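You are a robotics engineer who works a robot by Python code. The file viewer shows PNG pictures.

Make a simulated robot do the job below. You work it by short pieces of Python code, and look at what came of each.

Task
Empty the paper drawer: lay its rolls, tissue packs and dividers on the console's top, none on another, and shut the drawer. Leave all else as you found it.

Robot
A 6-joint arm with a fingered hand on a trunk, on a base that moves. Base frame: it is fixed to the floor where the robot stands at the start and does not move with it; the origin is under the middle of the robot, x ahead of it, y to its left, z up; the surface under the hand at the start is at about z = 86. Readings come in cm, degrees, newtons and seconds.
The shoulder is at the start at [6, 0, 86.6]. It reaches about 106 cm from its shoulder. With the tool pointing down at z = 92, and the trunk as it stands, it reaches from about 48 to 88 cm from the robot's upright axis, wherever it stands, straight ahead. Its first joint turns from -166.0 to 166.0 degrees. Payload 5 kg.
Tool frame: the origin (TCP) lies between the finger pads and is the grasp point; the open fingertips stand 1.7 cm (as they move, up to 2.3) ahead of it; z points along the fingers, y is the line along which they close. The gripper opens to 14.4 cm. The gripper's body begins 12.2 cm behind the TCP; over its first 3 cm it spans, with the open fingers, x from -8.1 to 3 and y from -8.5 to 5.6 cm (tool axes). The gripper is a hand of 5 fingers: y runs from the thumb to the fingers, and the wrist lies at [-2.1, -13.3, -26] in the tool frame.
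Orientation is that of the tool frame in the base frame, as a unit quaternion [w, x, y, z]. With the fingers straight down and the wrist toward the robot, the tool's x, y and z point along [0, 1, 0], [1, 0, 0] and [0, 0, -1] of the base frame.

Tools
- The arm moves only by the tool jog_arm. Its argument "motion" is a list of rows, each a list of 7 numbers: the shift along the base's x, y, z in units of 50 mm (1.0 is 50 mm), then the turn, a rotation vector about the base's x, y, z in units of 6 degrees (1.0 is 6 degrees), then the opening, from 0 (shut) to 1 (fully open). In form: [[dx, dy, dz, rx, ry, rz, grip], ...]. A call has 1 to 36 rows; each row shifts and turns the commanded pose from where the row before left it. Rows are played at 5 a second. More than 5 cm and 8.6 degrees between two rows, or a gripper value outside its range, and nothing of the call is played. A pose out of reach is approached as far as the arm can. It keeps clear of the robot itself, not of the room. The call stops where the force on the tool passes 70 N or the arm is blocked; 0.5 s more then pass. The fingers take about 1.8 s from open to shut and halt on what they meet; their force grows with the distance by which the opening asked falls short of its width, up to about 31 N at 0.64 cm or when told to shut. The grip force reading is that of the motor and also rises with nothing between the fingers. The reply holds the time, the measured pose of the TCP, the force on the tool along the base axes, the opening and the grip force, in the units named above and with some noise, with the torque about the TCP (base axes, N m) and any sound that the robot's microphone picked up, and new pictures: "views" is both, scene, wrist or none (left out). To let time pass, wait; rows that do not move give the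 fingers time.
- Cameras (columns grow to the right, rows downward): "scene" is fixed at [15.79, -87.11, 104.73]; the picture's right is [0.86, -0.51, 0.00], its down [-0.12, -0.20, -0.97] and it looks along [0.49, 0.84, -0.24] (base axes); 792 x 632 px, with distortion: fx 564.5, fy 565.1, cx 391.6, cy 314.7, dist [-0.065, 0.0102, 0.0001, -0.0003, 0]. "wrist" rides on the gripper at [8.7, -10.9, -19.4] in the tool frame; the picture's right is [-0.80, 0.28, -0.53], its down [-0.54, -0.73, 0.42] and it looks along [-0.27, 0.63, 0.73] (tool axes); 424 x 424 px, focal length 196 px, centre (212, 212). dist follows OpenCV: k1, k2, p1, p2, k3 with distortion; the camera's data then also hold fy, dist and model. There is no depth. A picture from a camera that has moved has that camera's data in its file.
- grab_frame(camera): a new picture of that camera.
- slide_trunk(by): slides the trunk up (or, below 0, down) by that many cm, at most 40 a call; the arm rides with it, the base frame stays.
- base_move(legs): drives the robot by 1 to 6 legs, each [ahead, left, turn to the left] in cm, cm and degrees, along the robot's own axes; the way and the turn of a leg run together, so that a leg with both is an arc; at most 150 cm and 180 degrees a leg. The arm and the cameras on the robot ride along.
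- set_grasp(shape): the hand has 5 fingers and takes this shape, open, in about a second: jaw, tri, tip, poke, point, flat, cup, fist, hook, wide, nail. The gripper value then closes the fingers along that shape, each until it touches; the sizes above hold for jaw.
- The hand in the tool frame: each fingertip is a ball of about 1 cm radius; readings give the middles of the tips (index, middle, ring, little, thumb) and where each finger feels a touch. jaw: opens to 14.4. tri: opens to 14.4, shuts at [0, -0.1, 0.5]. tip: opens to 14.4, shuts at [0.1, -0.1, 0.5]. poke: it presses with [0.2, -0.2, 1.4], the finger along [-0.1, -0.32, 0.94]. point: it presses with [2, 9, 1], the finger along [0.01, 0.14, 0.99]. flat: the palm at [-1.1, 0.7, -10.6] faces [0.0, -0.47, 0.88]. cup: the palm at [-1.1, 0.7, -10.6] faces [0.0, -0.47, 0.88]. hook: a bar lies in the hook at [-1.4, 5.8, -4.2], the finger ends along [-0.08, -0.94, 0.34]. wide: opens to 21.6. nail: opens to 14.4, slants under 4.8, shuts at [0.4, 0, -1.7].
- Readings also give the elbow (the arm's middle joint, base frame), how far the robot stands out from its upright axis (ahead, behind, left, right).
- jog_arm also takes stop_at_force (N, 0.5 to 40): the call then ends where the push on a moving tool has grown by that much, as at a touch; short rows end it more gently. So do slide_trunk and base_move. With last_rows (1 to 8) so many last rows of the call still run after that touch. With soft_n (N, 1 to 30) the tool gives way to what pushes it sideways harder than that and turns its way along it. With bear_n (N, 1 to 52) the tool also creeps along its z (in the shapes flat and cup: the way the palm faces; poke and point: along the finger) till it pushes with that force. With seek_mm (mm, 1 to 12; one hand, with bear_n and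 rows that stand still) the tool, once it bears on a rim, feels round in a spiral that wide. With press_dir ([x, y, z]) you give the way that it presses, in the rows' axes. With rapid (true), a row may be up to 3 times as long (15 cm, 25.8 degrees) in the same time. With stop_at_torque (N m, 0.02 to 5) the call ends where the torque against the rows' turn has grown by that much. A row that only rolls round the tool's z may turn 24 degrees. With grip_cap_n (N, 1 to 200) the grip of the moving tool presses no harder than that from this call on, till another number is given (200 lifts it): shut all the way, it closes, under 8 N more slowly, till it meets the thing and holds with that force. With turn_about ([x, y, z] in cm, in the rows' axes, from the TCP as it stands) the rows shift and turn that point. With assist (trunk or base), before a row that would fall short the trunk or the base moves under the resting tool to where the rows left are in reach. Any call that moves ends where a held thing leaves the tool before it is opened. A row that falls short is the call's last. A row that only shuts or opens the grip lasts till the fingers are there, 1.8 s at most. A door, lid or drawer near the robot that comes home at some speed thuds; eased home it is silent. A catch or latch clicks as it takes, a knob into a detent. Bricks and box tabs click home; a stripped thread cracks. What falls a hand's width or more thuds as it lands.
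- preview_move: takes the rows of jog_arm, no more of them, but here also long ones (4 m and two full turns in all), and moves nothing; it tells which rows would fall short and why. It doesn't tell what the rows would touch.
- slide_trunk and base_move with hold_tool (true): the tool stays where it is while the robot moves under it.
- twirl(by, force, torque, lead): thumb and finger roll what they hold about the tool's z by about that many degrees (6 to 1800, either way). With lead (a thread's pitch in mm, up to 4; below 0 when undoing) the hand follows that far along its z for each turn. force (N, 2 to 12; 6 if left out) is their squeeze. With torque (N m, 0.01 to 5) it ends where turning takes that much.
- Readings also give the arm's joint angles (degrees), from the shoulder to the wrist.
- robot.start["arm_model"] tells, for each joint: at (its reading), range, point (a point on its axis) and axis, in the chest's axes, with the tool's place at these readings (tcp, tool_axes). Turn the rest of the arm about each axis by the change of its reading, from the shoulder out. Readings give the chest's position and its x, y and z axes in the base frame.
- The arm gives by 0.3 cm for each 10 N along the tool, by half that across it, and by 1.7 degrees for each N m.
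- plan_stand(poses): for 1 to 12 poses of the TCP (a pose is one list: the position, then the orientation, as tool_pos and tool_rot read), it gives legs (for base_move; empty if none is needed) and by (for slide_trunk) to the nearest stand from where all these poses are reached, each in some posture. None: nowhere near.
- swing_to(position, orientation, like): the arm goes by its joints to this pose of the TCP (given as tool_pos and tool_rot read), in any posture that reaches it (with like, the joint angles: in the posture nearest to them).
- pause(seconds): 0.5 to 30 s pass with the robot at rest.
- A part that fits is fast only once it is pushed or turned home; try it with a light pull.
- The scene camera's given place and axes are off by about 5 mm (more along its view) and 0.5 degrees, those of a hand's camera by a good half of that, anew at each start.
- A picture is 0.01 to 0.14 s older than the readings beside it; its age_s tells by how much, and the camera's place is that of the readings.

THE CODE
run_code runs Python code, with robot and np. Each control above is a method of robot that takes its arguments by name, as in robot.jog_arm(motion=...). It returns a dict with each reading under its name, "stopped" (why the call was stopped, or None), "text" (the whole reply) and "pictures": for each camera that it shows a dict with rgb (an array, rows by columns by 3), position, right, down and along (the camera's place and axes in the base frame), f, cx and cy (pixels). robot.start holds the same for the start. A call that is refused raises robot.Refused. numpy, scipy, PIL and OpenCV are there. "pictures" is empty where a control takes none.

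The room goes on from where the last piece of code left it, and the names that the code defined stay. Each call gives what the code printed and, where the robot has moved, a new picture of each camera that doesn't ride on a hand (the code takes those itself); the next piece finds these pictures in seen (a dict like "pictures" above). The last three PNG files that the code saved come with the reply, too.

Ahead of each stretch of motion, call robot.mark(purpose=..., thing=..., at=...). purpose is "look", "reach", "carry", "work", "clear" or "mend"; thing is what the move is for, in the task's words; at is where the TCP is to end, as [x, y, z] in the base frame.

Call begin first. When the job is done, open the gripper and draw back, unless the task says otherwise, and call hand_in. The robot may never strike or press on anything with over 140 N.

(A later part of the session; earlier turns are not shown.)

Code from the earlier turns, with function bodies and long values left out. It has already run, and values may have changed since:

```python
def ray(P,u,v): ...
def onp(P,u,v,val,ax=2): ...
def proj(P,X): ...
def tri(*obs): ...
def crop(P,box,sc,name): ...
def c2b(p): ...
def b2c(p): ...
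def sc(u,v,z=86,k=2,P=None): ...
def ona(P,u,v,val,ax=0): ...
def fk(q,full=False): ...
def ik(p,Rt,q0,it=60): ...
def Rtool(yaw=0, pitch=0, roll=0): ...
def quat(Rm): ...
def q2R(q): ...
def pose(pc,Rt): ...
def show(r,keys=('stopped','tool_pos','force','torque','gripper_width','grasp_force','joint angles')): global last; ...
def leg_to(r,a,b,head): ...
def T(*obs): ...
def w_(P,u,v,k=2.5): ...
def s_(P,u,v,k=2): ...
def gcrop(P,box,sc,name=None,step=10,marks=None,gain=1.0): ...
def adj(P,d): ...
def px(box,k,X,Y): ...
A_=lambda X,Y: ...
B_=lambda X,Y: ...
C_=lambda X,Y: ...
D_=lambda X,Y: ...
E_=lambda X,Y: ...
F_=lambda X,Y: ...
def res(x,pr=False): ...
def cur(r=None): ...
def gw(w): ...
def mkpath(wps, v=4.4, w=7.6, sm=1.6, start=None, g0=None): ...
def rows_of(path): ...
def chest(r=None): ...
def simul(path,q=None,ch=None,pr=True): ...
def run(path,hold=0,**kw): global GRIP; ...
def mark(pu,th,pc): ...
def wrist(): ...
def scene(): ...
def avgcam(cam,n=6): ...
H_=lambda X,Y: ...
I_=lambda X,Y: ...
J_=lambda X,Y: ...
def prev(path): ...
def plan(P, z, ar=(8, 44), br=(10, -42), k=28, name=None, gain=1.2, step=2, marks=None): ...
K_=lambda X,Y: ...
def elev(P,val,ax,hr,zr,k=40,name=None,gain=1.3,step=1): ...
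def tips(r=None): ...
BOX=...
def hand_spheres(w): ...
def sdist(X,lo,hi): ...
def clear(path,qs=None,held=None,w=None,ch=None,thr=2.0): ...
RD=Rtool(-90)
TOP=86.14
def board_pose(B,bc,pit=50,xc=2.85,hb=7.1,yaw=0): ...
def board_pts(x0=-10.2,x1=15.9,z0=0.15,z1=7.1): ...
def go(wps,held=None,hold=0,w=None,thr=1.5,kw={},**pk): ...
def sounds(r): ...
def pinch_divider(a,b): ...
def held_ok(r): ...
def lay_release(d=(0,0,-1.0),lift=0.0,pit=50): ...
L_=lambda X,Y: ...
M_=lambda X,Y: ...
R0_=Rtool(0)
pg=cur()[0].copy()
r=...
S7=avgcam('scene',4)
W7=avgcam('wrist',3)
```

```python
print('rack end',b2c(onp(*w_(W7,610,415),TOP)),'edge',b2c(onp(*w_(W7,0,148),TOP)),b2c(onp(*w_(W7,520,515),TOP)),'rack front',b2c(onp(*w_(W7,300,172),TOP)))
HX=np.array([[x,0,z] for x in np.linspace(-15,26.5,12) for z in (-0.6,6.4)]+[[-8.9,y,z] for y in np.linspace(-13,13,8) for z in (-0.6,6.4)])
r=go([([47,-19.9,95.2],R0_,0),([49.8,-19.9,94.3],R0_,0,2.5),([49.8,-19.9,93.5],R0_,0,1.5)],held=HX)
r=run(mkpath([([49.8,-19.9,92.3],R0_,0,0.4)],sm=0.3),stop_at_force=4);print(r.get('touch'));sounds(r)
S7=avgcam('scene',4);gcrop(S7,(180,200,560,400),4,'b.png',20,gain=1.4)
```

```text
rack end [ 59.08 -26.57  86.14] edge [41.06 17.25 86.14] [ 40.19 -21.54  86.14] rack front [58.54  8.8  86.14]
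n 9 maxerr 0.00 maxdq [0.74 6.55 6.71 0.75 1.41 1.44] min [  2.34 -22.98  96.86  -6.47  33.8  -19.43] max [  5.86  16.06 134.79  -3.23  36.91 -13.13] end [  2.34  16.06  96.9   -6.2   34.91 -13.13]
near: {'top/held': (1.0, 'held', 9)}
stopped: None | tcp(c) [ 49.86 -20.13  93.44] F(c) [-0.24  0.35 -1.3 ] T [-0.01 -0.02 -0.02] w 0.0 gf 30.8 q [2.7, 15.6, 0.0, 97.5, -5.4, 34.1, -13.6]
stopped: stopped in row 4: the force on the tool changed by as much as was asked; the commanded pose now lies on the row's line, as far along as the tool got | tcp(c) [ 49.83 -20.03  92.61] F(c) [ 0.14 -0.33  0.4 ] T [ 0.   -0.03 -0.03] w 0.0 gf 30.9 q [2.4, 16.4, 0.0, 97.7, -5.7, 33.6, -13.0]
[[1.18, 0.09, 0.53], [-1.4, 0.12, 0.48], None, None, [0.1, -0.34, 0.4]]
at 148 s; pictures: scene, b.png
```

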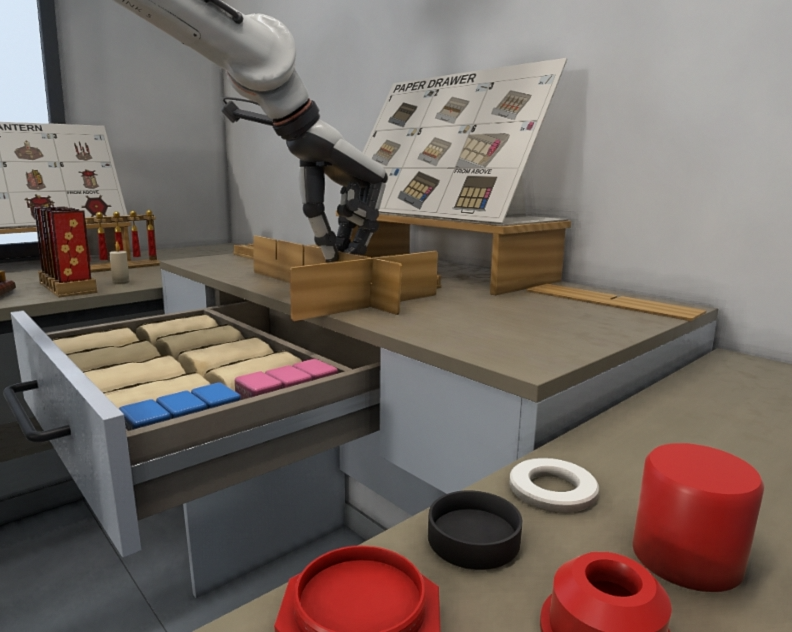

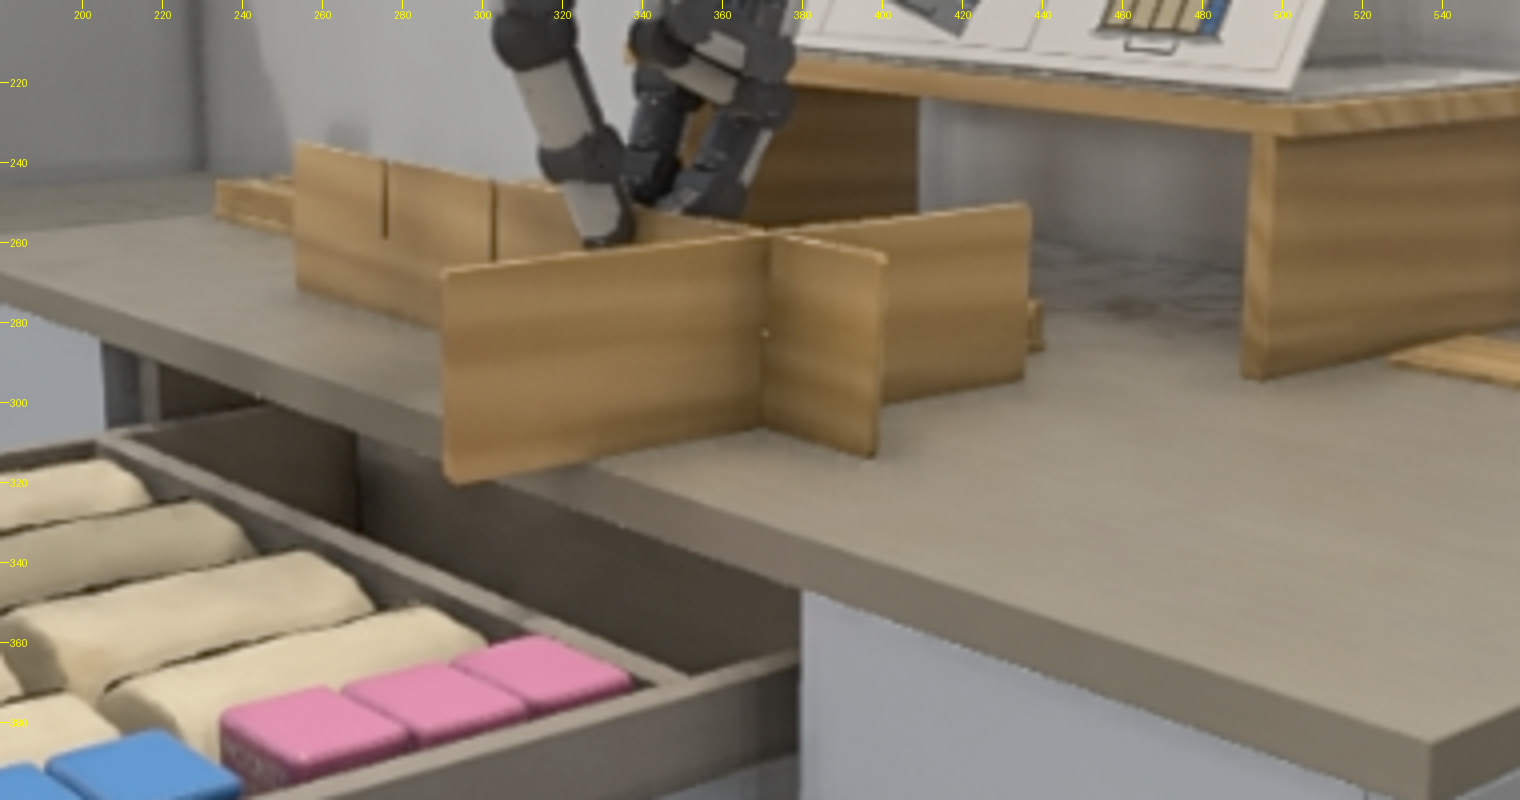

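```python
p,Rt=cur();mark('reach','long divider',[46.9,-28.9,92.4])
r=go([(p+[0,0,0.1],Rt,gw(2.4),0.08),(p+[0,0,3.8],Rt,None,2),([47.2,-28,97],Rtool(-80),None),([46.9,-28.9,95.8],RD,None)],hold=1,sm=1)
print(tips()[[0,1,4]])
W8=avgcam('wrist',4);plan(W8,93.1,name='a.png',marks=tips()[[0,1,4]],ar=(34,66),br=(-10,-40),k=32)
```

```text
n 17 maxerr 0.02 maxdq [ 1.06  2.59  3.15  8.72  6.31 12.9 ] min [ -4.7   13.78  75.32 -67.08  33.79 -13.42] max [ 2.37 28.81 97.43 -5.95 97.42 72.23] end [ -4.09  28.81  75.32 -67.08  97.42  72.23]
near: {}
stopped: None | tcp(c) [ 46.94 -28.78  95.87] F(c) [ 0.46 -0.8   0.3 ] T [0.01 0.01 0.03] w 2.42 gf 0.0 q [-4.3, 28.1, 0.0, 76.4, -67.0, 96.8, 73.3]
[[ 48.14 -30.96  95.32]
 [ 45.74 -30.98  95.23]
 [ 46.94 -26.56  95.47]]
at 152 s; pictures: scene, a.png
```

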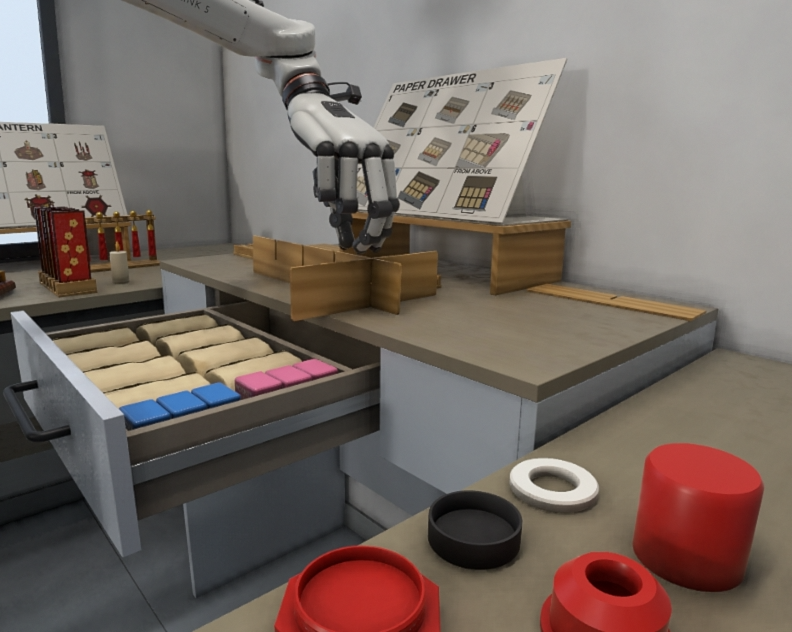

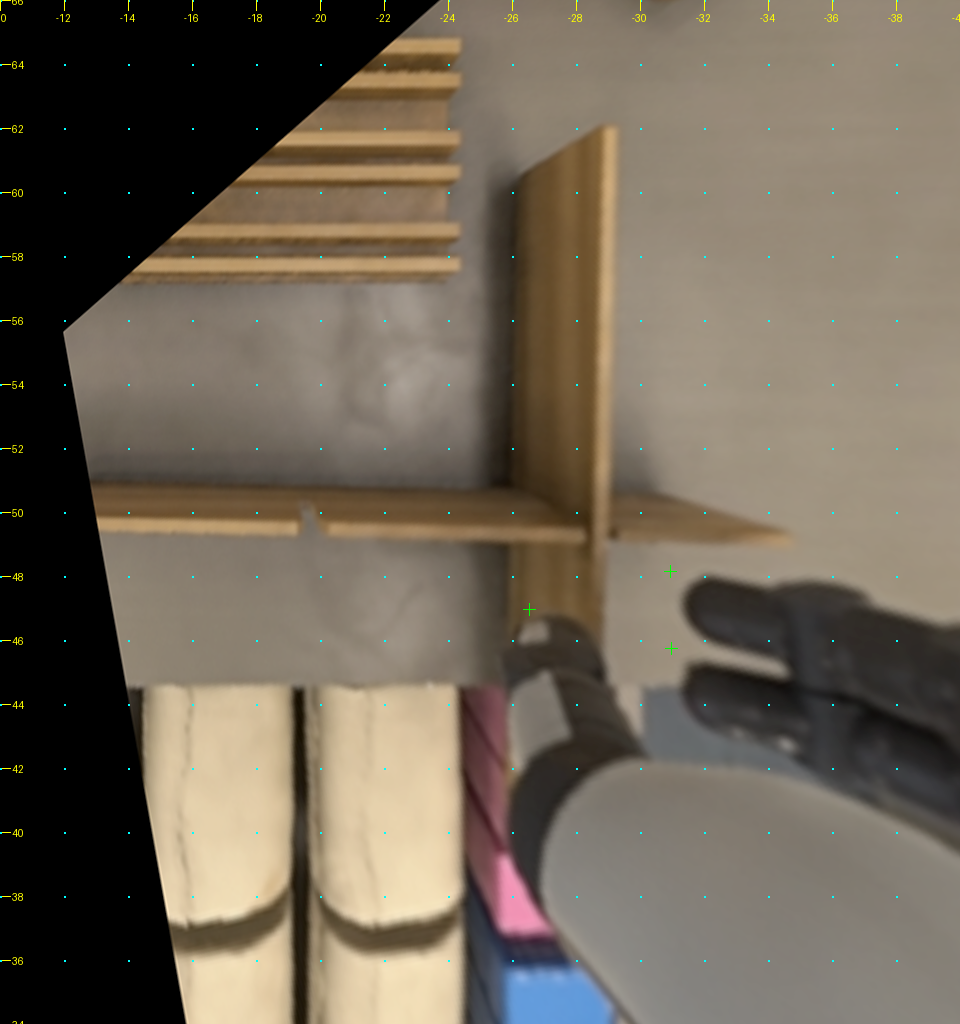

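```python
r=run(mkpath([([46.5,-28.6,94.3],RD,gw(1.5),1.2),([46.5,-28.6,92.4],RD,None,1.0)],sm=0.5),stop_at_force=5)
r=robot.jog_arm(motion=[[0,0,0,0,0,0,0]]*2);GRIP=0;show(r);print(r['fingertips'],r.get('touch'))
p,Rt=cur();ag=p[0];hb=p[2]-TOP
HB1=board_pts(36.25-ag,62.35-ag,hb-7,hb)
pe,Re=board_pose(74.0,-49.1,50,49.3-ag,hb)
mark('carry','long divider',pe)
if held_ok(r):
    r=run(mkpath([(p+[0.6,0,0.3],RD,0,0.5),(p+[0.6,0,2.6],RD,0,0.8),(p+[-0.4,0,2.9],RD,0,0.5),(p+[-0.6,0,4.2],RD,0,0.8),(p+[-0.6,0,8.5],RD,0,1.6)],sm=0.3),hold=1);print(r['fingertips'],r.get('touch'));sounds(r)
    S7=avgcam('scene',4);gcrop(S7,(180,200,560,400),4,'b.png',20,gain=1.4)
    W8=avgcam('wrist',4);plan(W8,86.6,name='a.png',ar=(34,66),br=(10,-40),k=26)
```

```text
stopped: None | tcp(c) [ 46.37 -28.75  92.22] F(c) [ 0.1   0.49 -0.8 ] T [0. 0. 0.] w 1.5 gf 0.0 q [-4.2, 28.9, 0.0, 80.2, -65.3, 92.2, 77.2]
stopped: None | tcp(c) [ 46.38 -28.74  92.25] F(c) [-0.2   0.55 -0.7 ] T [ 0.01 -0.   -0.03] w 0.0 gf 30.5 q [-4.3, 28.8, 0.0, 80.2, -65.3, 92.2, 77.2]
[[1.18, 0.99, 0.55], [-1.44, 1.0, 0.51], [-3.48, -1.04, -8.4], [-5.06, -1.17, -9.22], [0.02, -0.93, 0.36]] [[1.22, 0.23, 0.5], [-1.26, 0.22, 0.43], None, None, [-0.07, -0.07, 0.41]]
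stopped: None | tcp(c) [ 45.63 -28.63 100.83] F(c) [-0.8   0.05 -0.3 ] T [-0.02  0.01  0.  ] w 0.0 gf 31.4 q [-4.4, 25.7, 0.0, 72.9, -69.4, 103.9, 66.2]
[[1.3, 1.06, 0.55], [-1.42, 0.9, 0.47], [-3.56, -0.63, -9.34], [-5.18, -0.79, -9.95], [0.02, -0.93, 0.36]] [[1.28, 0.28, 0.57], [-1.36, 0.22, 0.55], None, None, [-0.02, -0.05, 0.39]]
at 158 s; pictures: scene, b.png, a.png
```

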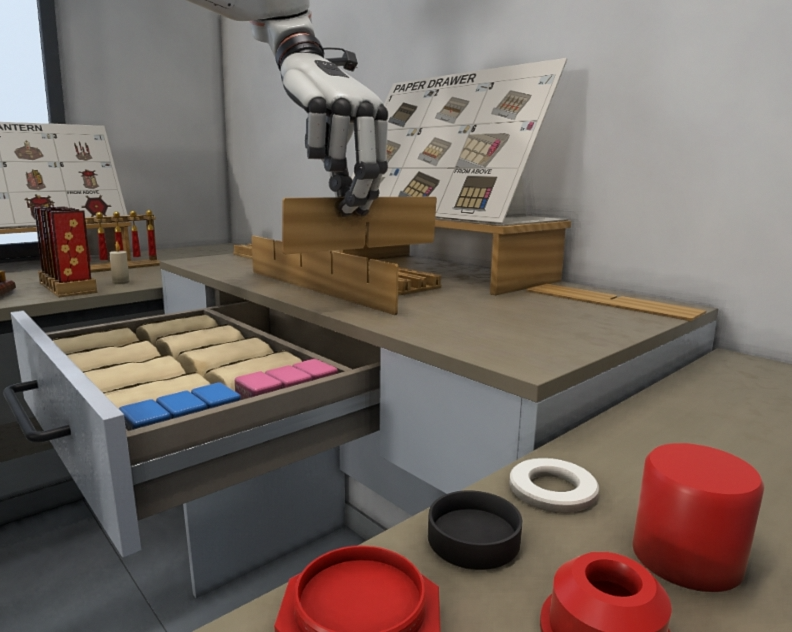

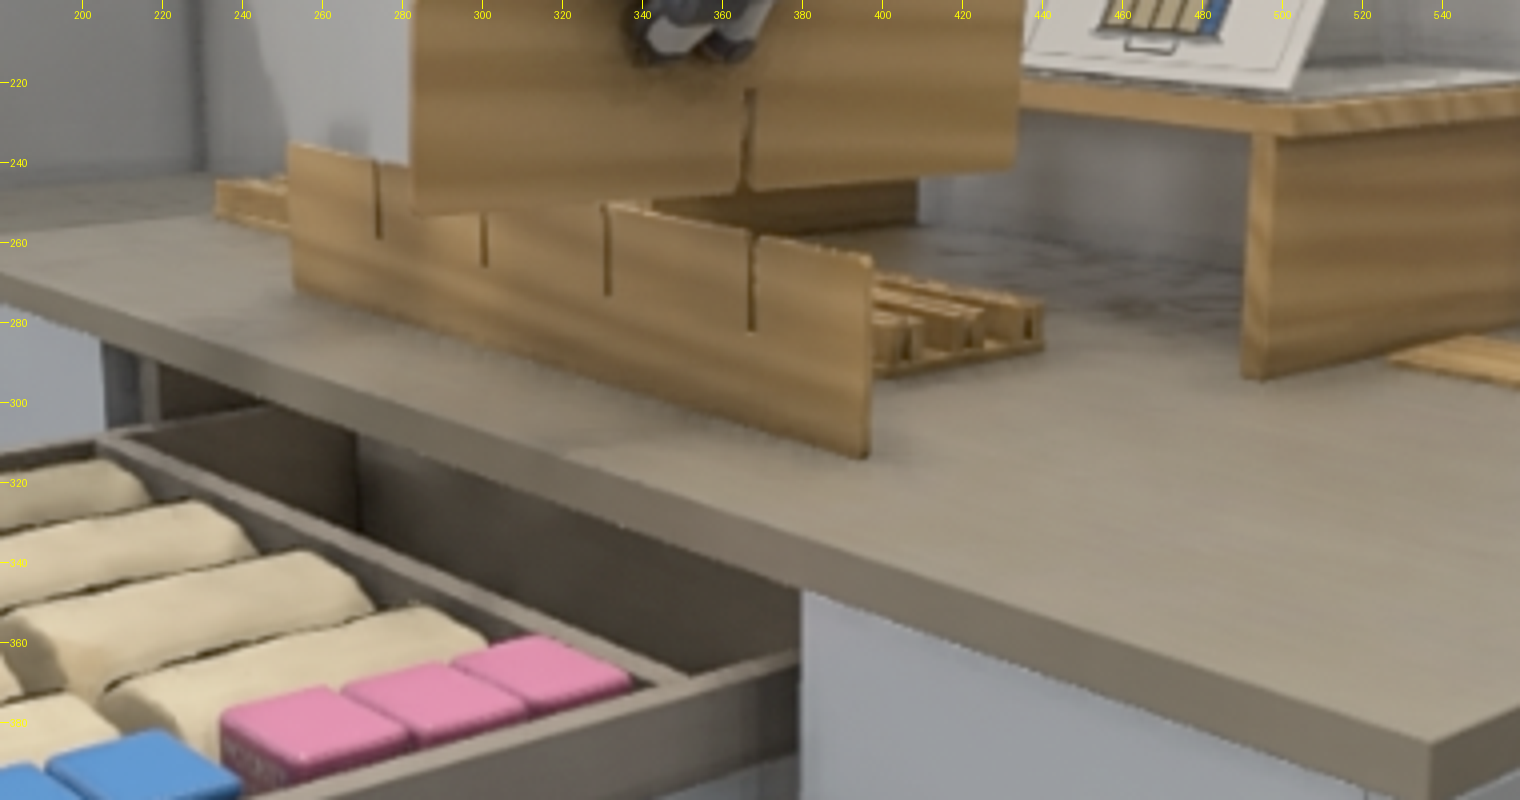

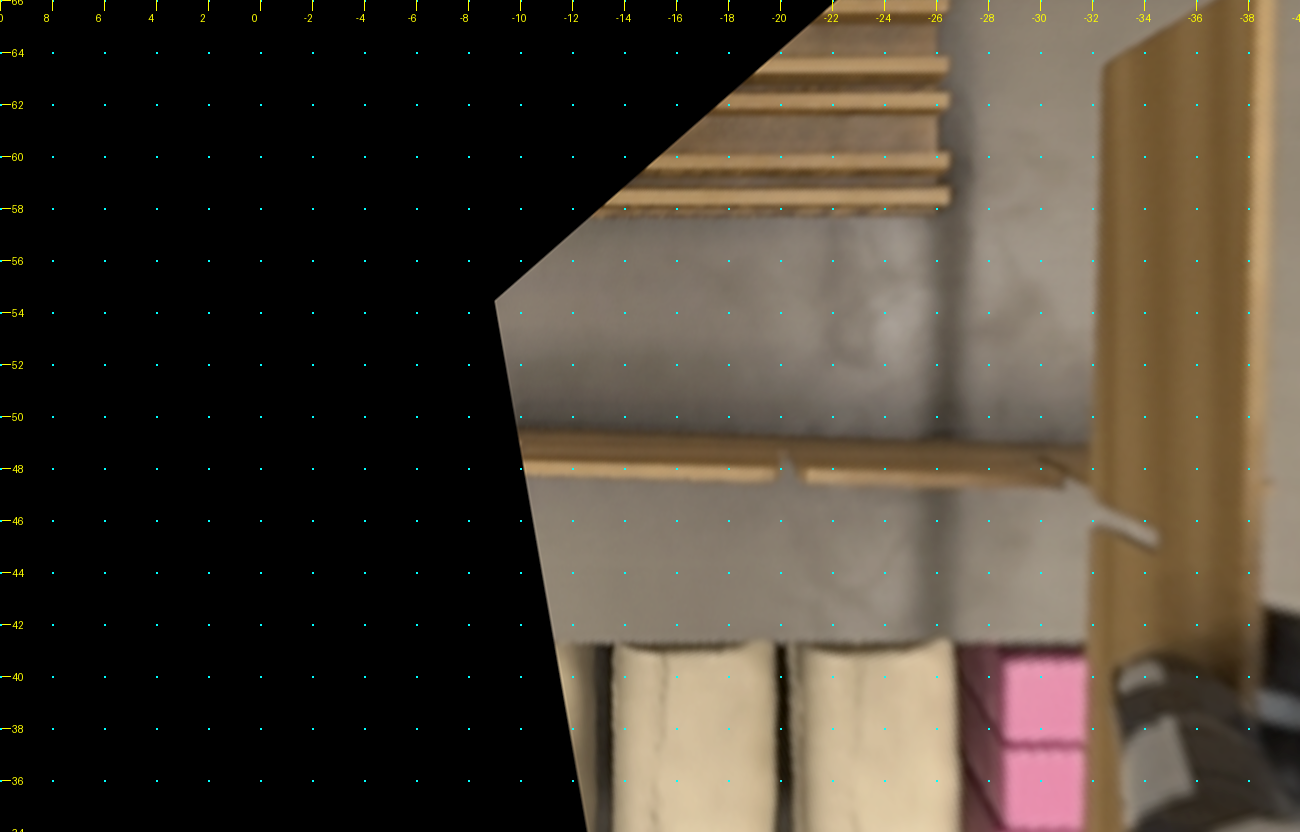

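```python
BOX['cross']=([48.4,-35,86],[50.2,6.8,93.2])
Re=Rtool(1.0,50)
r=go([([50,-42,101.5],Rtool(-45,3),None),([56,-51,97.5],Rtool(-3,20),None),(pe+[-3,-0.2,2.6],Re,None),(pe+[0,-0.2,1.0],Re,None,2)],held=HB1,hold=1)
print(r.get('touch'))
W8=avgcam('wrist',4);S8=avgcam('scene',4)
p,Rt=cur();m=c2b(p+HB1[[0,1,-2,-1]]@Rt.T);print(b2c(m))
gcrop(W8,(0,0,424,424),2.5,'w.png',20,marks=proj(W8,m));gcrop(S8,(420,180,792,400),4,'s.png',20,marks=proj(S8,m))
```

```text
n 20 maxerr 0.02 maxdq [ 3.34  5.73  4.29 21.57  9.01 27.31] min [  -4.41   18.12   69.76  -69.55   24.89 -152.68] max [ 32.89  53.17  87.97 115.03 104.    66.2 ] end [  31.28   53.17   69.76  115.03   49.52 -151.52]
near: {'legR/held': (0.8, 'held', 17), 'top/held': (1.2, 'held', 20)}
stopped: None | tcp(c) [ 69.73 -52.15  91.52] F(c) [-0.2   0.04  0.1 ] T [-0.01  0.   -0.01] w 0.0 gf 30.6 q [31.1, 52.8, 0.0, 70.0, 115.1, 49.0, -151.3]
[[1.28, 0.2, 0.54], [-1.41, 0.21, 0.41], None, None, [-0.17, -0.14, 0.41]]
[[ 69.03 -62.29  91.9 ]
 [ 74.37 -62.22  87.37]
 [ 68.63 -36.2   91.88]
 [ 73.97 -36.12  87.35]]
at 164 s; pictures: scene, w.png, s.png
```

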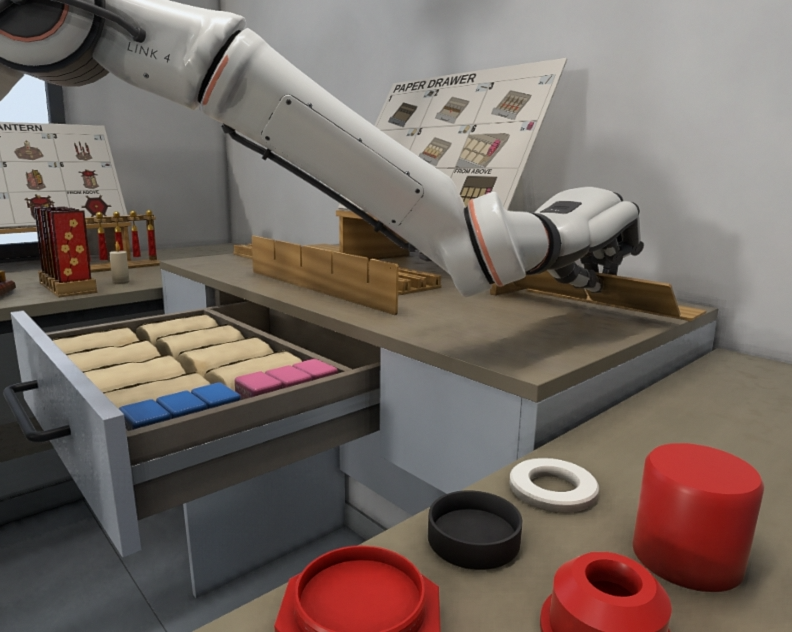

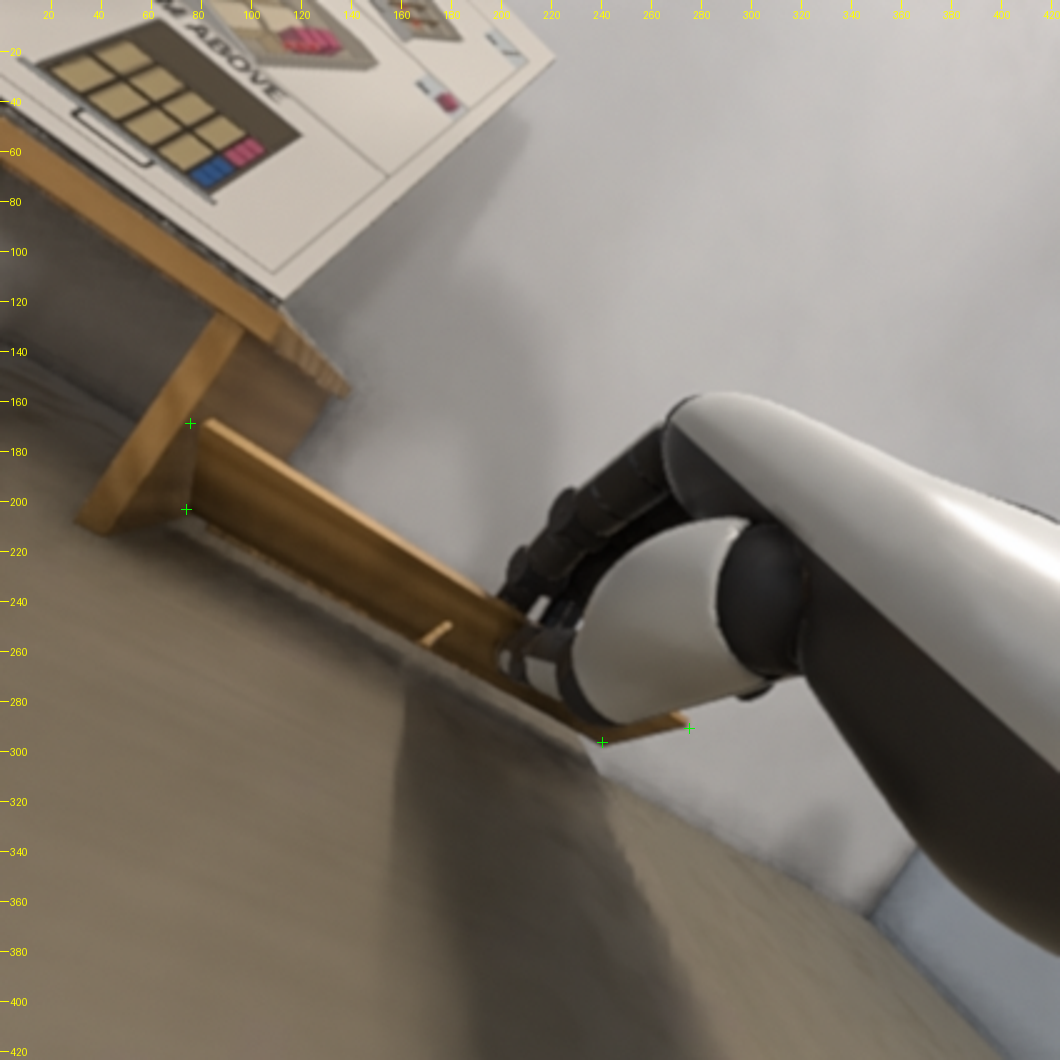

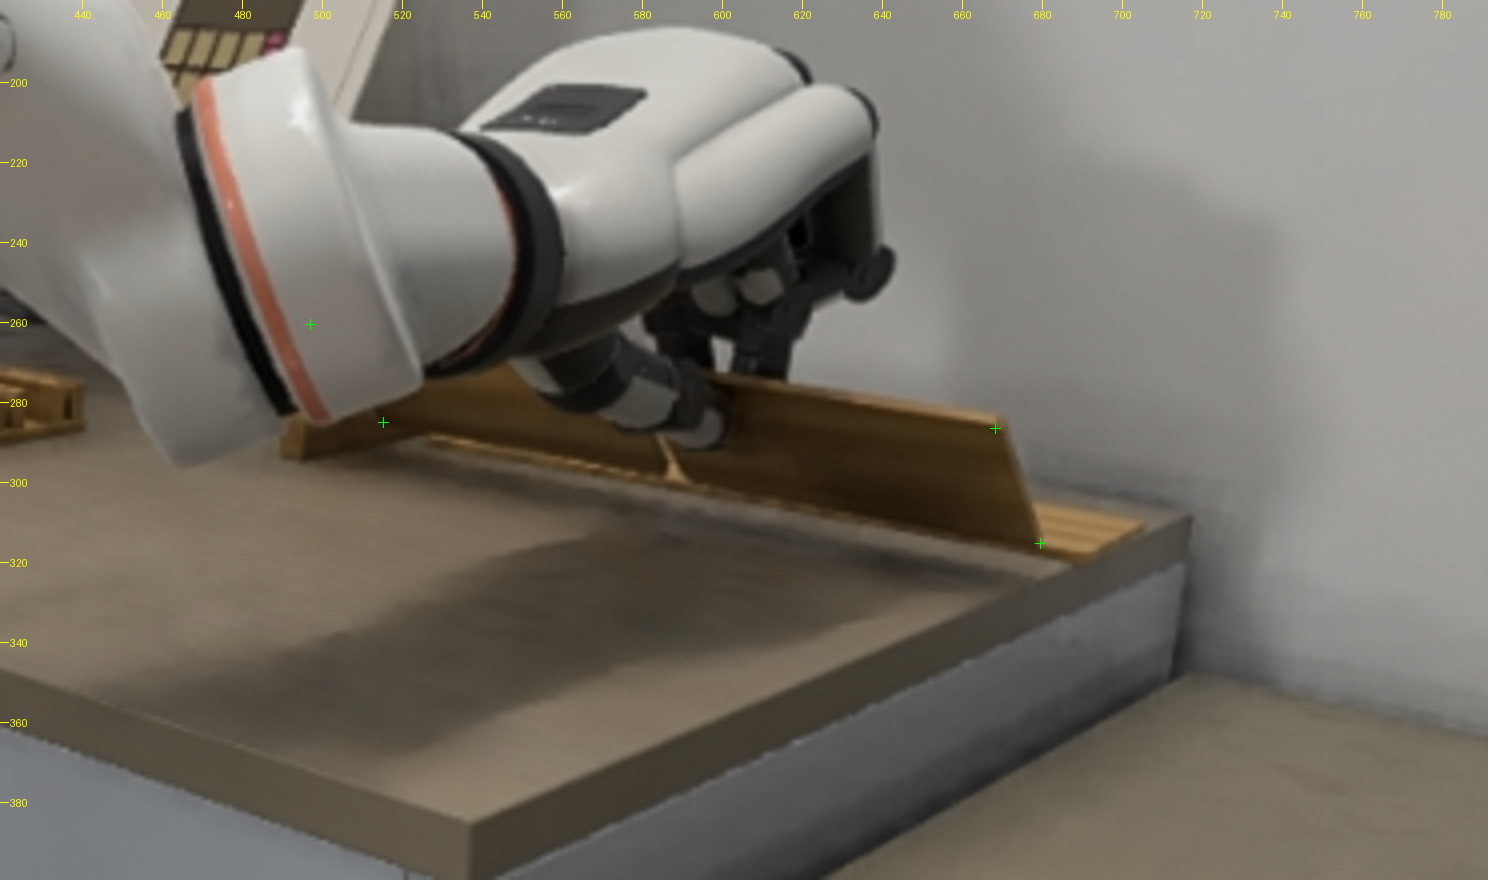

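```python
r=lay_release((-0.3,0.3,-1.15),lift=0.0,pit=50)
W8=avgcam('wrist',3);plan(W8,86.6,name='a.png',ar=(56,90),br=(-28,-66),k=26,gain=1.5)
mark('reach','cross divider',[49.3,-14.1,92.4])
r=go([([54,-42,99.5],Rtool(0,12),None),([49.6,-18,97.5],Rtool(0,0),None),([49.3,-14.1,95.8],Rtool(0),None)],hold=1)
print(tips()[[0,1,4]])
W8=avgcam('wrist',4);plan(W8,93.1,name='b.png',marks=tips()[[0,1,4]],ar=(38,62),br=(10,-38),k=30)
```

```text
stopped: None | tcp(c) [ 69.55 -51.84  90.31] F(c) [ 0.82  0.04 -1.1 ] T [-0.02 -0.04 -0.06] w 0.0 gf 30.9 q [31.0, 53.2, 0.0, 71.1, 116.3, 50.0, -153.5]
n 9 maxerr 0.02 maxdq [ 0.94  6.67  3.73 11.53  5.89 14.04] min [  31.02   32.93   70.9    91.77   38.42 -155.67] max [  34.29   53.31   85.94  116.3    52.09 -125.6 ] end [  34.29   32.93   85.94   91.77   38.42 -125.6 ]
near: {'top': (1.1, 'h7', 4)}
stopped: None | tcp(c) [ 59.48 -52.07  96.23] F(c) [0.41 0.02 0.5 ] T [0.01 0.04 0.06] w 2.65 gf 0.1 q [34.4, 33.0, 0.0, 86.2, 92.9, 38.7, -126.8]
n 12 maxerr 0.02 maxdq [ 4.37  3.86  2.57 22.38  4.02 23.22] min [  -4.09   13.68   86.1   -14.49   32.11 -126.68] max [34.52 33.1  95.97 92.71 39.66 -2.72] end [ -4.09  14.08  95.97 -14.49  38.35  -2.72]
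near: {}
stopped: None | tcp(c) [ 49.31 -13.8   95.88] F(c) [ 0.63 -0.43 -0.4 ] T [ 0.02  0.01 -0.04] w 2.65 gf 0.1 q [-4.1, 14.3, 0.0, 95.5, -13.8, 38.9, -3.7]
[[ 51.6  -12.53  95.41]
 [ 51.59 -15.05  95.38]
 [ 46.88 -13.83  95.57]]
at 171 s; pictures: scene, a.png, b.png
```

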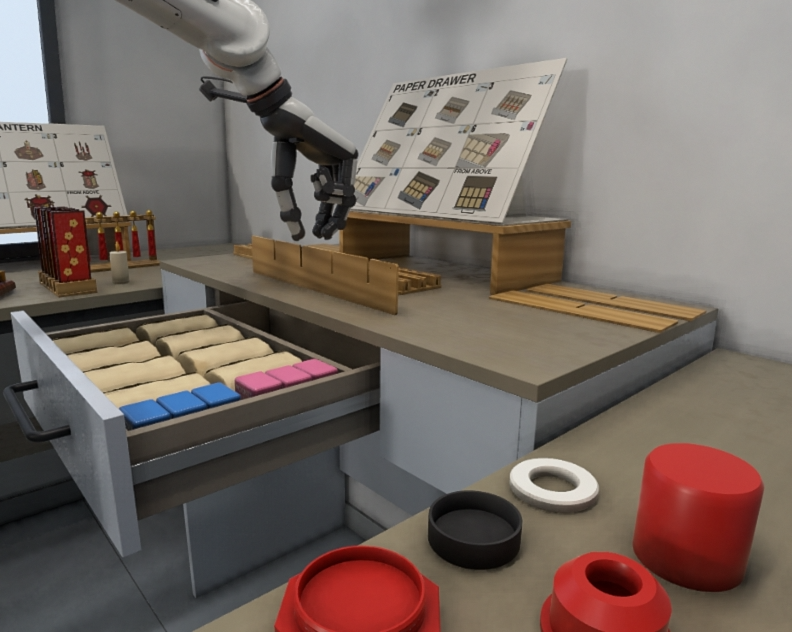

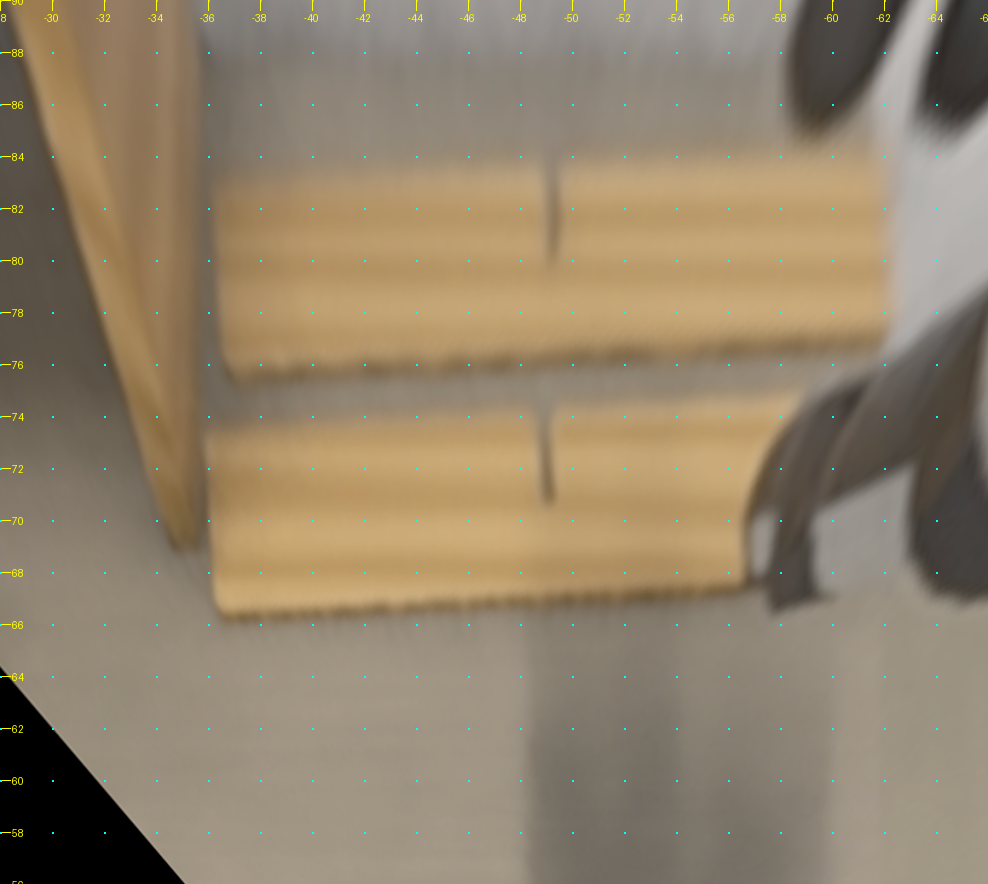

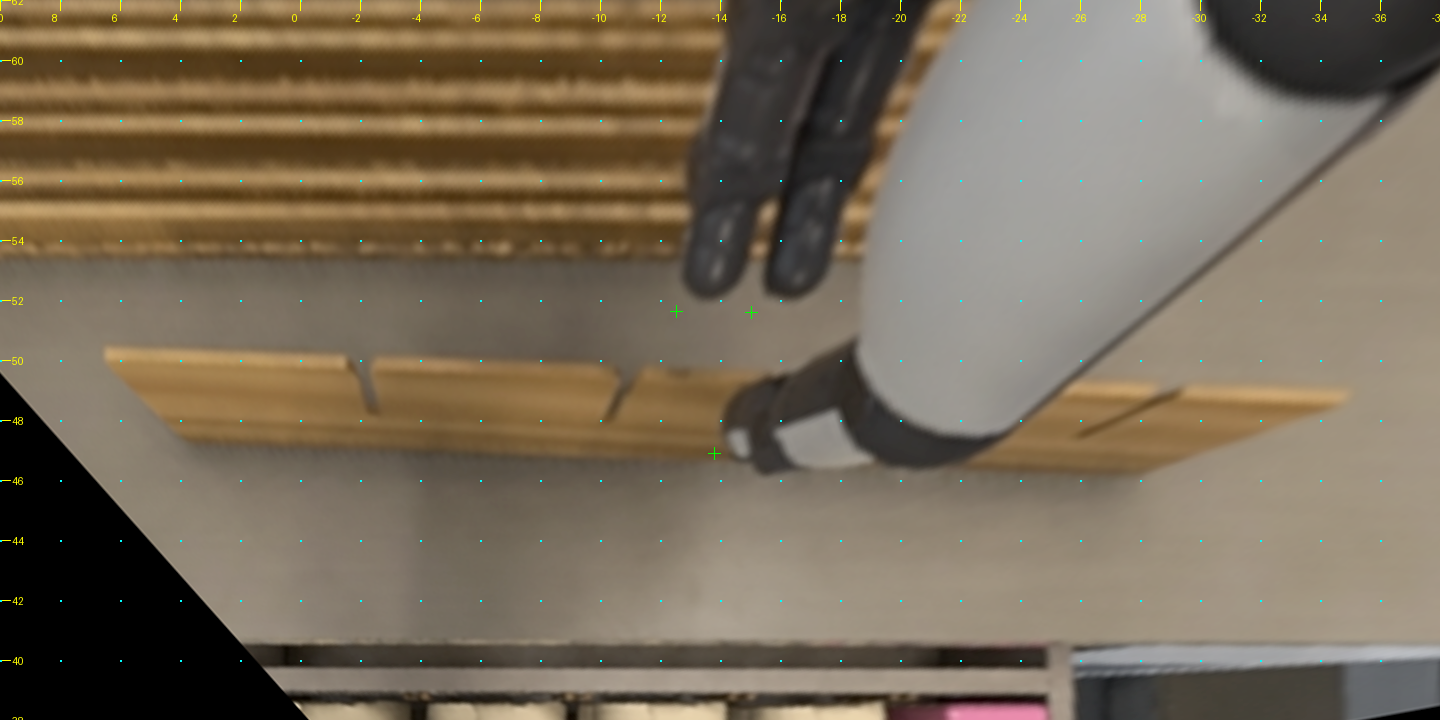

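```python
del BOX['cross']
def tilt_wps(roll,edge0,edge1,hb,pit=50,lift=0.35):
    w=[]
    for f in np.linspace(0.0,1,6):
        pp=pit*f;e=np.array(edge0)*(1-f)+f*np.array(edge1)
        w.append((e+[0,0,lift+0.25*np.sin(np.radians(pp))]-Rtool(0,pp)[:,2]*hb,Rtool(0,pp,roll),0))
    return w
for roll in (0,-15,-22):
    wps=[([49.5,-14.2,94.5],Rtool(0,0,roll),gw(1.8)),([49.5,-14.2,92.2],None,None)]+tilt_wps(roll,[49.5,-14.2,TOP],[49.6,-14.2,TOP],6.05)
    pth=mkpath(wps,w=6);qs,es=simul(pth);clear(pth,qs);print(prev(pth))
```

```text
n 12 maxerr 19.03 maxdq [ 1.09  3.33  6.93 93.63 15.21 96.06] min [  -8.39    4.47   95.41 -164.      5.27   -3.78] max [ -3.88  15.92 145.53 -13.39  76.99 163.38] end [  -8.39   12.43  145.53 -164.     76.99  154.81]
near: {}
would fall short: row 7, 8, 9, 10, 11 (row 7: the arm can't take that pose from this posture; short by 0.5 cm and 6.0 degrees; another posture of the arm reaches the last pose; with assist the robot looks for a place from which the rows are in reach)
n 15 maxerr 3.48 maxdq [ 2.52  3.15  6.63 22.86 11.42 23.37] min [ -17.58    6.71   95.27 -164.     26.49   -3.78] max [ -4.11  17.21 138.8  -13.75  77.69 134.83] end [ -17.58   15.32  138.8  -164.     77.69  134.83]
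near: {}
every row is in reach
n 16 maxerr 0.02 maxdq [ 2.68  3.05  6.49 16.6  10.33 17.97] min [ -21.87    9.12   94.51 -160.8    36.17   -3.78] max [ -4.11  18.86 135.92 -13.75  81.97 125.15] end [ -21.87   17.82  135.92 -160.8    81.97  125.15]
near: {}
every row is in reach
at 171 s; pictures: scene
```

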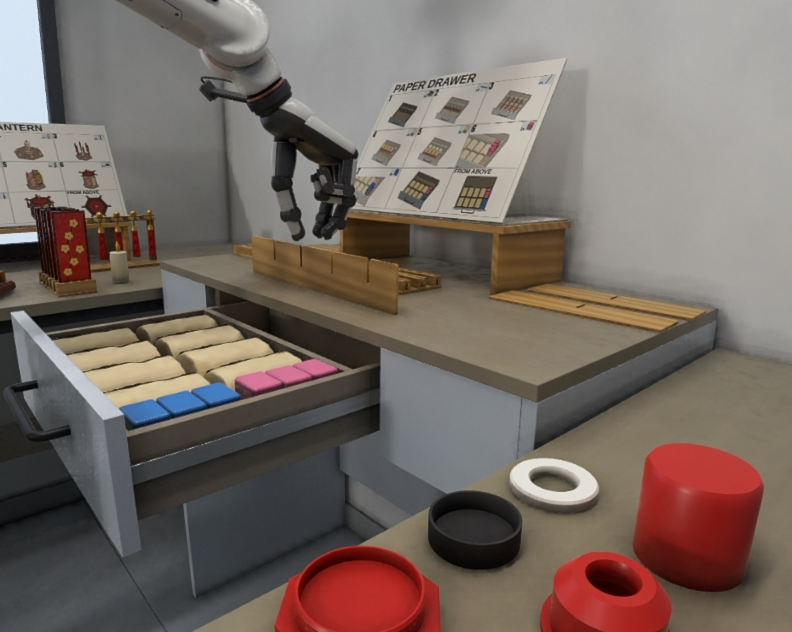

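```python
RX=Rtool(0,0,-22)
r=go([([49.5,-14.4,94.6],RX,gw(2.0)),([49.5,-14.4,92.3],RX,gw(1.6),1.2)],w=None,sm=1)
r=robot.jog_arm(motion=[[0,0,0,0,0,0,0]]*2);GRIP=0;show(r);print(r['fingertips'],r.get('touch'))
p,Rt=cur();hb=p[2]-TOP
if held_ok(r):
    mark('carry','cross divider',[45.3,-14.3,90.6])
    wps=tilt_wps(-22,[p[0],p[1],TOP],[49.55,p[1],TOP],hb,pit=46,lift=0.45)
    pth=mkpath(wps,w=6);print(prev(pth));r=run(pth,hold=1);sounds(r);print(r.get('touch'))
    S8=avgcam('scene',4);gcrop(S8,(180,200,560,400),4,'b.png',20,gain=1.4)
    W8=avgcam('wrist',3);gcrop(W8,(0,0,424,424),2.5,'w.png',20)
```

```text
n 6 maxerr 0.01 maxdq [ 3.43  1.41  0.88 14.18  3.75  8.94] min [-14.19  14.47  94.47 -55.83  38.87  -3.78] max [ -4.11  19.13  95.98 -13.75  47.35  23.6 ] end [-14.19  19.13  95.98 -55.83  45.46  23.6 ]
near: {}
stopped: None | tcp(c) [ 49.37 -14.45  92.3 ] F(c) [-0.49 -0.41 -0.2 ] T [-0.01 -0.03  0.  ] w 1.59 gf 0.1 q [-14.2, 18.7, 0.0, 96.5, -56.2, 45.1, 24.2]
stopped: None | tcp(c) [ 49.37 -14.47  92.28] F(c) [-0.68 -0.38  0.1 ] T [ 0.01 -0.01 -0.03] w 0.01 gf 31.1 q [-14.1, 18.7, 0.0, 96.6, -56.2, 45.1, 24.2]
[[1.3, 0.87, 0.49], [-1.09, 0.91, 0.45], [-3.45, -1.0, -8.38], [-5.06, -1.07, -9.23], [0.02, -1.02, 0.3]] [[1.29, 0.07, 0.52], [-1.23, 0.17, 0.47], None, None, [0.11, -0.17, 0.35]]
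every row is in reach
stopped: None | tcp(c) [ 45.12 -14.3   91.07] F(c) [ 0.1  -0.02 -0.8 ] T [-0.01  0.03 -0.01] w 0.0 gf 31.3 q [-21.2, 14.3, 0.0, 135.1, -155.3, 73.2, 123.0]
[[1.17, 0.23, 0.55], [-1.19, 0.2, 0.43], None, None, [-0.06, -0.28, 0.46]]
at 177 s; pictures: scene, b.png, w.png
```

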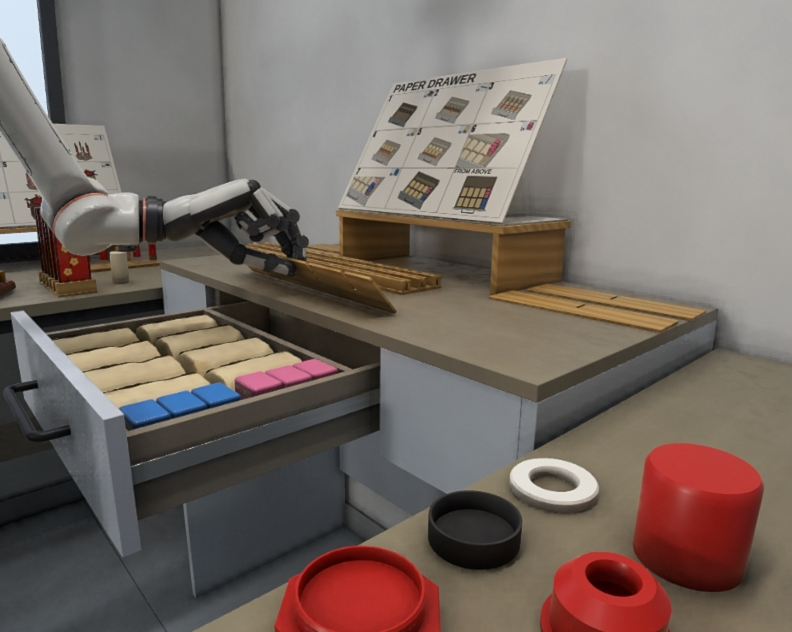

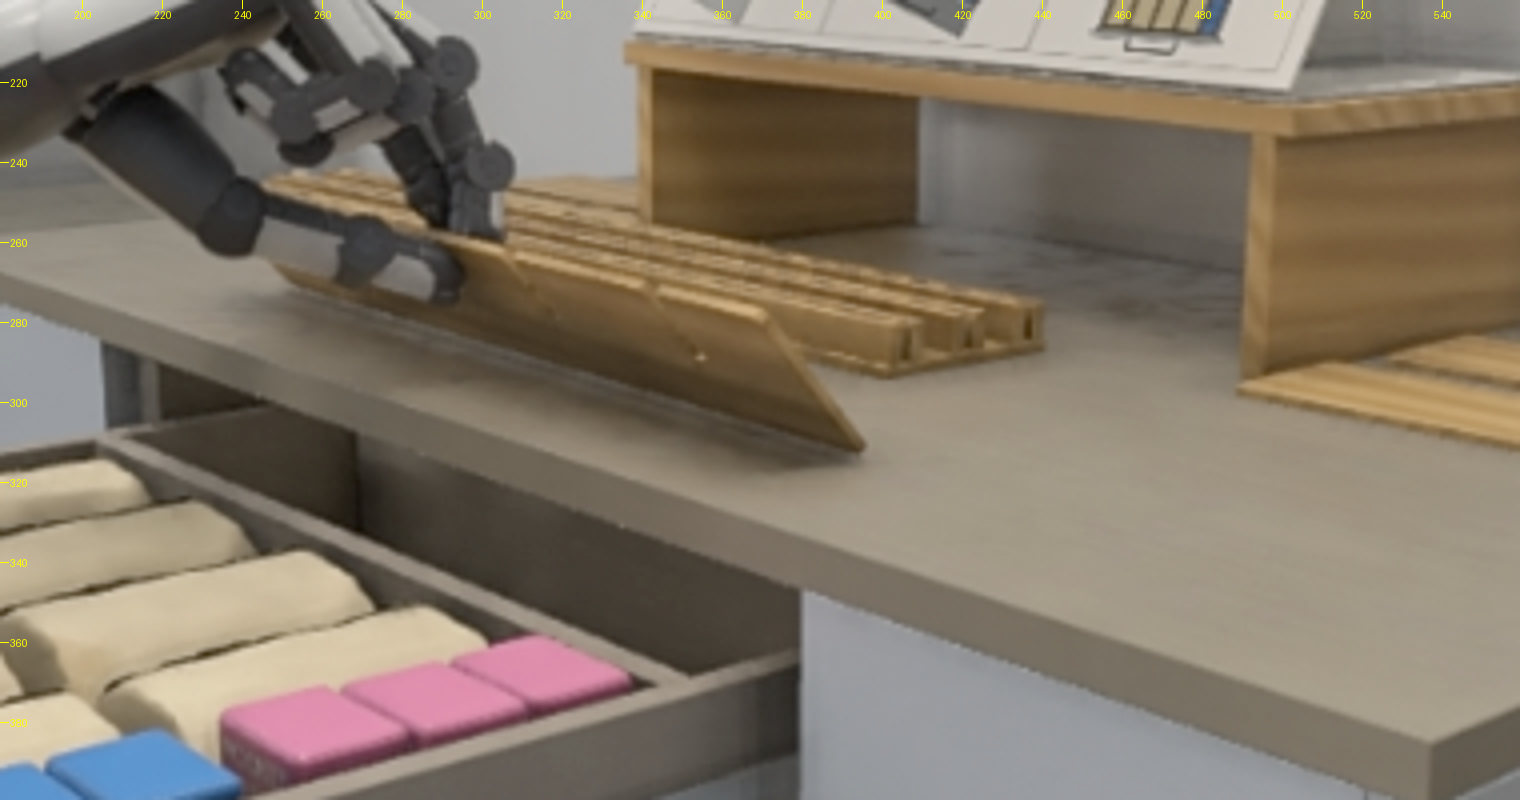

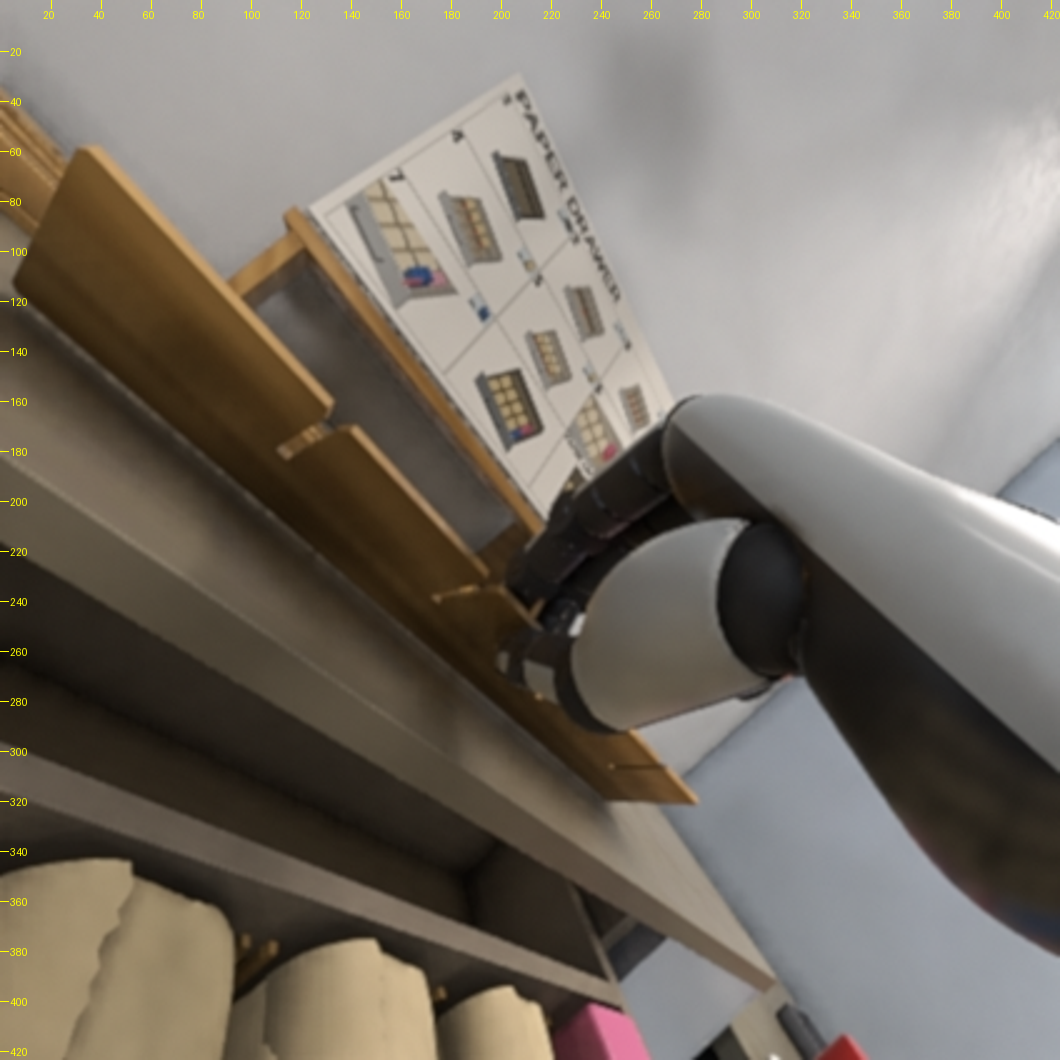

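```python
p,Rt=cur()
r=run(mkpath([(p+[0.1,0,-0.45],Rt,None,0.5)],sm=0.5),stop_at_force=3)
p,Rt=cur();mark('clear','cross divider',p+[-6,0,2])
r=go([(p+[-0.1,0,-0.2],Rt,gw(2.6),0.08),(p+[-2.8,0,0],Rtool(0,43,-22),None,1.2),(p+[-5.5,0,1.5],Rtool(-8,36,-20),None,2.5)],sm=1)
mark('reach','roll',[32.7,-16.35,78.2])
r=go([([35,-15.5,90.5],Rtool(-55,10,-6),gw(5)),([32.7,-16.35,84],RD,gw(7.1))],hold=1)
print(tips()[[0,1,4]])
W8=avgcam('wrist',4);plan(W8,79.0,name='a.png',marks=tips()[[0,1,4]],ar=(10,54),br=(8,-40),k=24)
```

```text
stopped: None | tcp(c) [ 45.25 -14.55  90.69] F(c) [-0.85  1.39  1.5 ] T [ 0.02 -0.05  0.02] w 0.0 gf 30.6 q [-21.1, 15.1, 0.0, 134.9, -155.8, 73.8, 123.3]
n 8 maxerr 0.01 maxdq [ 2.58  4.29  1.53 13.4   4.7   7.55] min [ -26.36    4.04  134.81 -156.02   63.63  108.99] max [ -21.07   15.47  138.41 -129.86   74.19  123.47] end [ -26.36    4.04  136.66 -129.86   63.63  108.99]
near: {}
stopped: None | tcp(c) [ 39.86 -14.53  92.  ] F(c) [-0.74 -0.67 -1.  ] T [-0.02  0.01  0.02] w 2.74 gf 0.1 q [-26.3, 4.2, 0.0, 136.8, -130.5, 63.8, 109.7]
n 13 maxerr 0.01 maxdq [1.34 2.01 3.54 9.77 3.04 4.45] min [ -28.39    4.41  108.78 -130.6    63.82   85.6 ] max [-19.76  17.95 136.72 -61.25  85.09 109.68] end [-19.76  17.95 108.78 -61.25  85.09 102.77]
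near: {}
stopped: None | tcp(c) [ 32.74 -16.27  84.01] F(c) [-0.43 -1.14 -0.5 ] T [-0.01  0.01  0.01] w 7.0 gf 0.0 q [-19.7, 17.8, 0.0, 108.9, -60.9, 85.0, 103.1]
[[ 34.01 -20.92  83.47]
 [ 31.49 -20.81  83.52]
 [ 32.75 -11.64  83.64]]
at 184 s; pictures: scene, a.png
```

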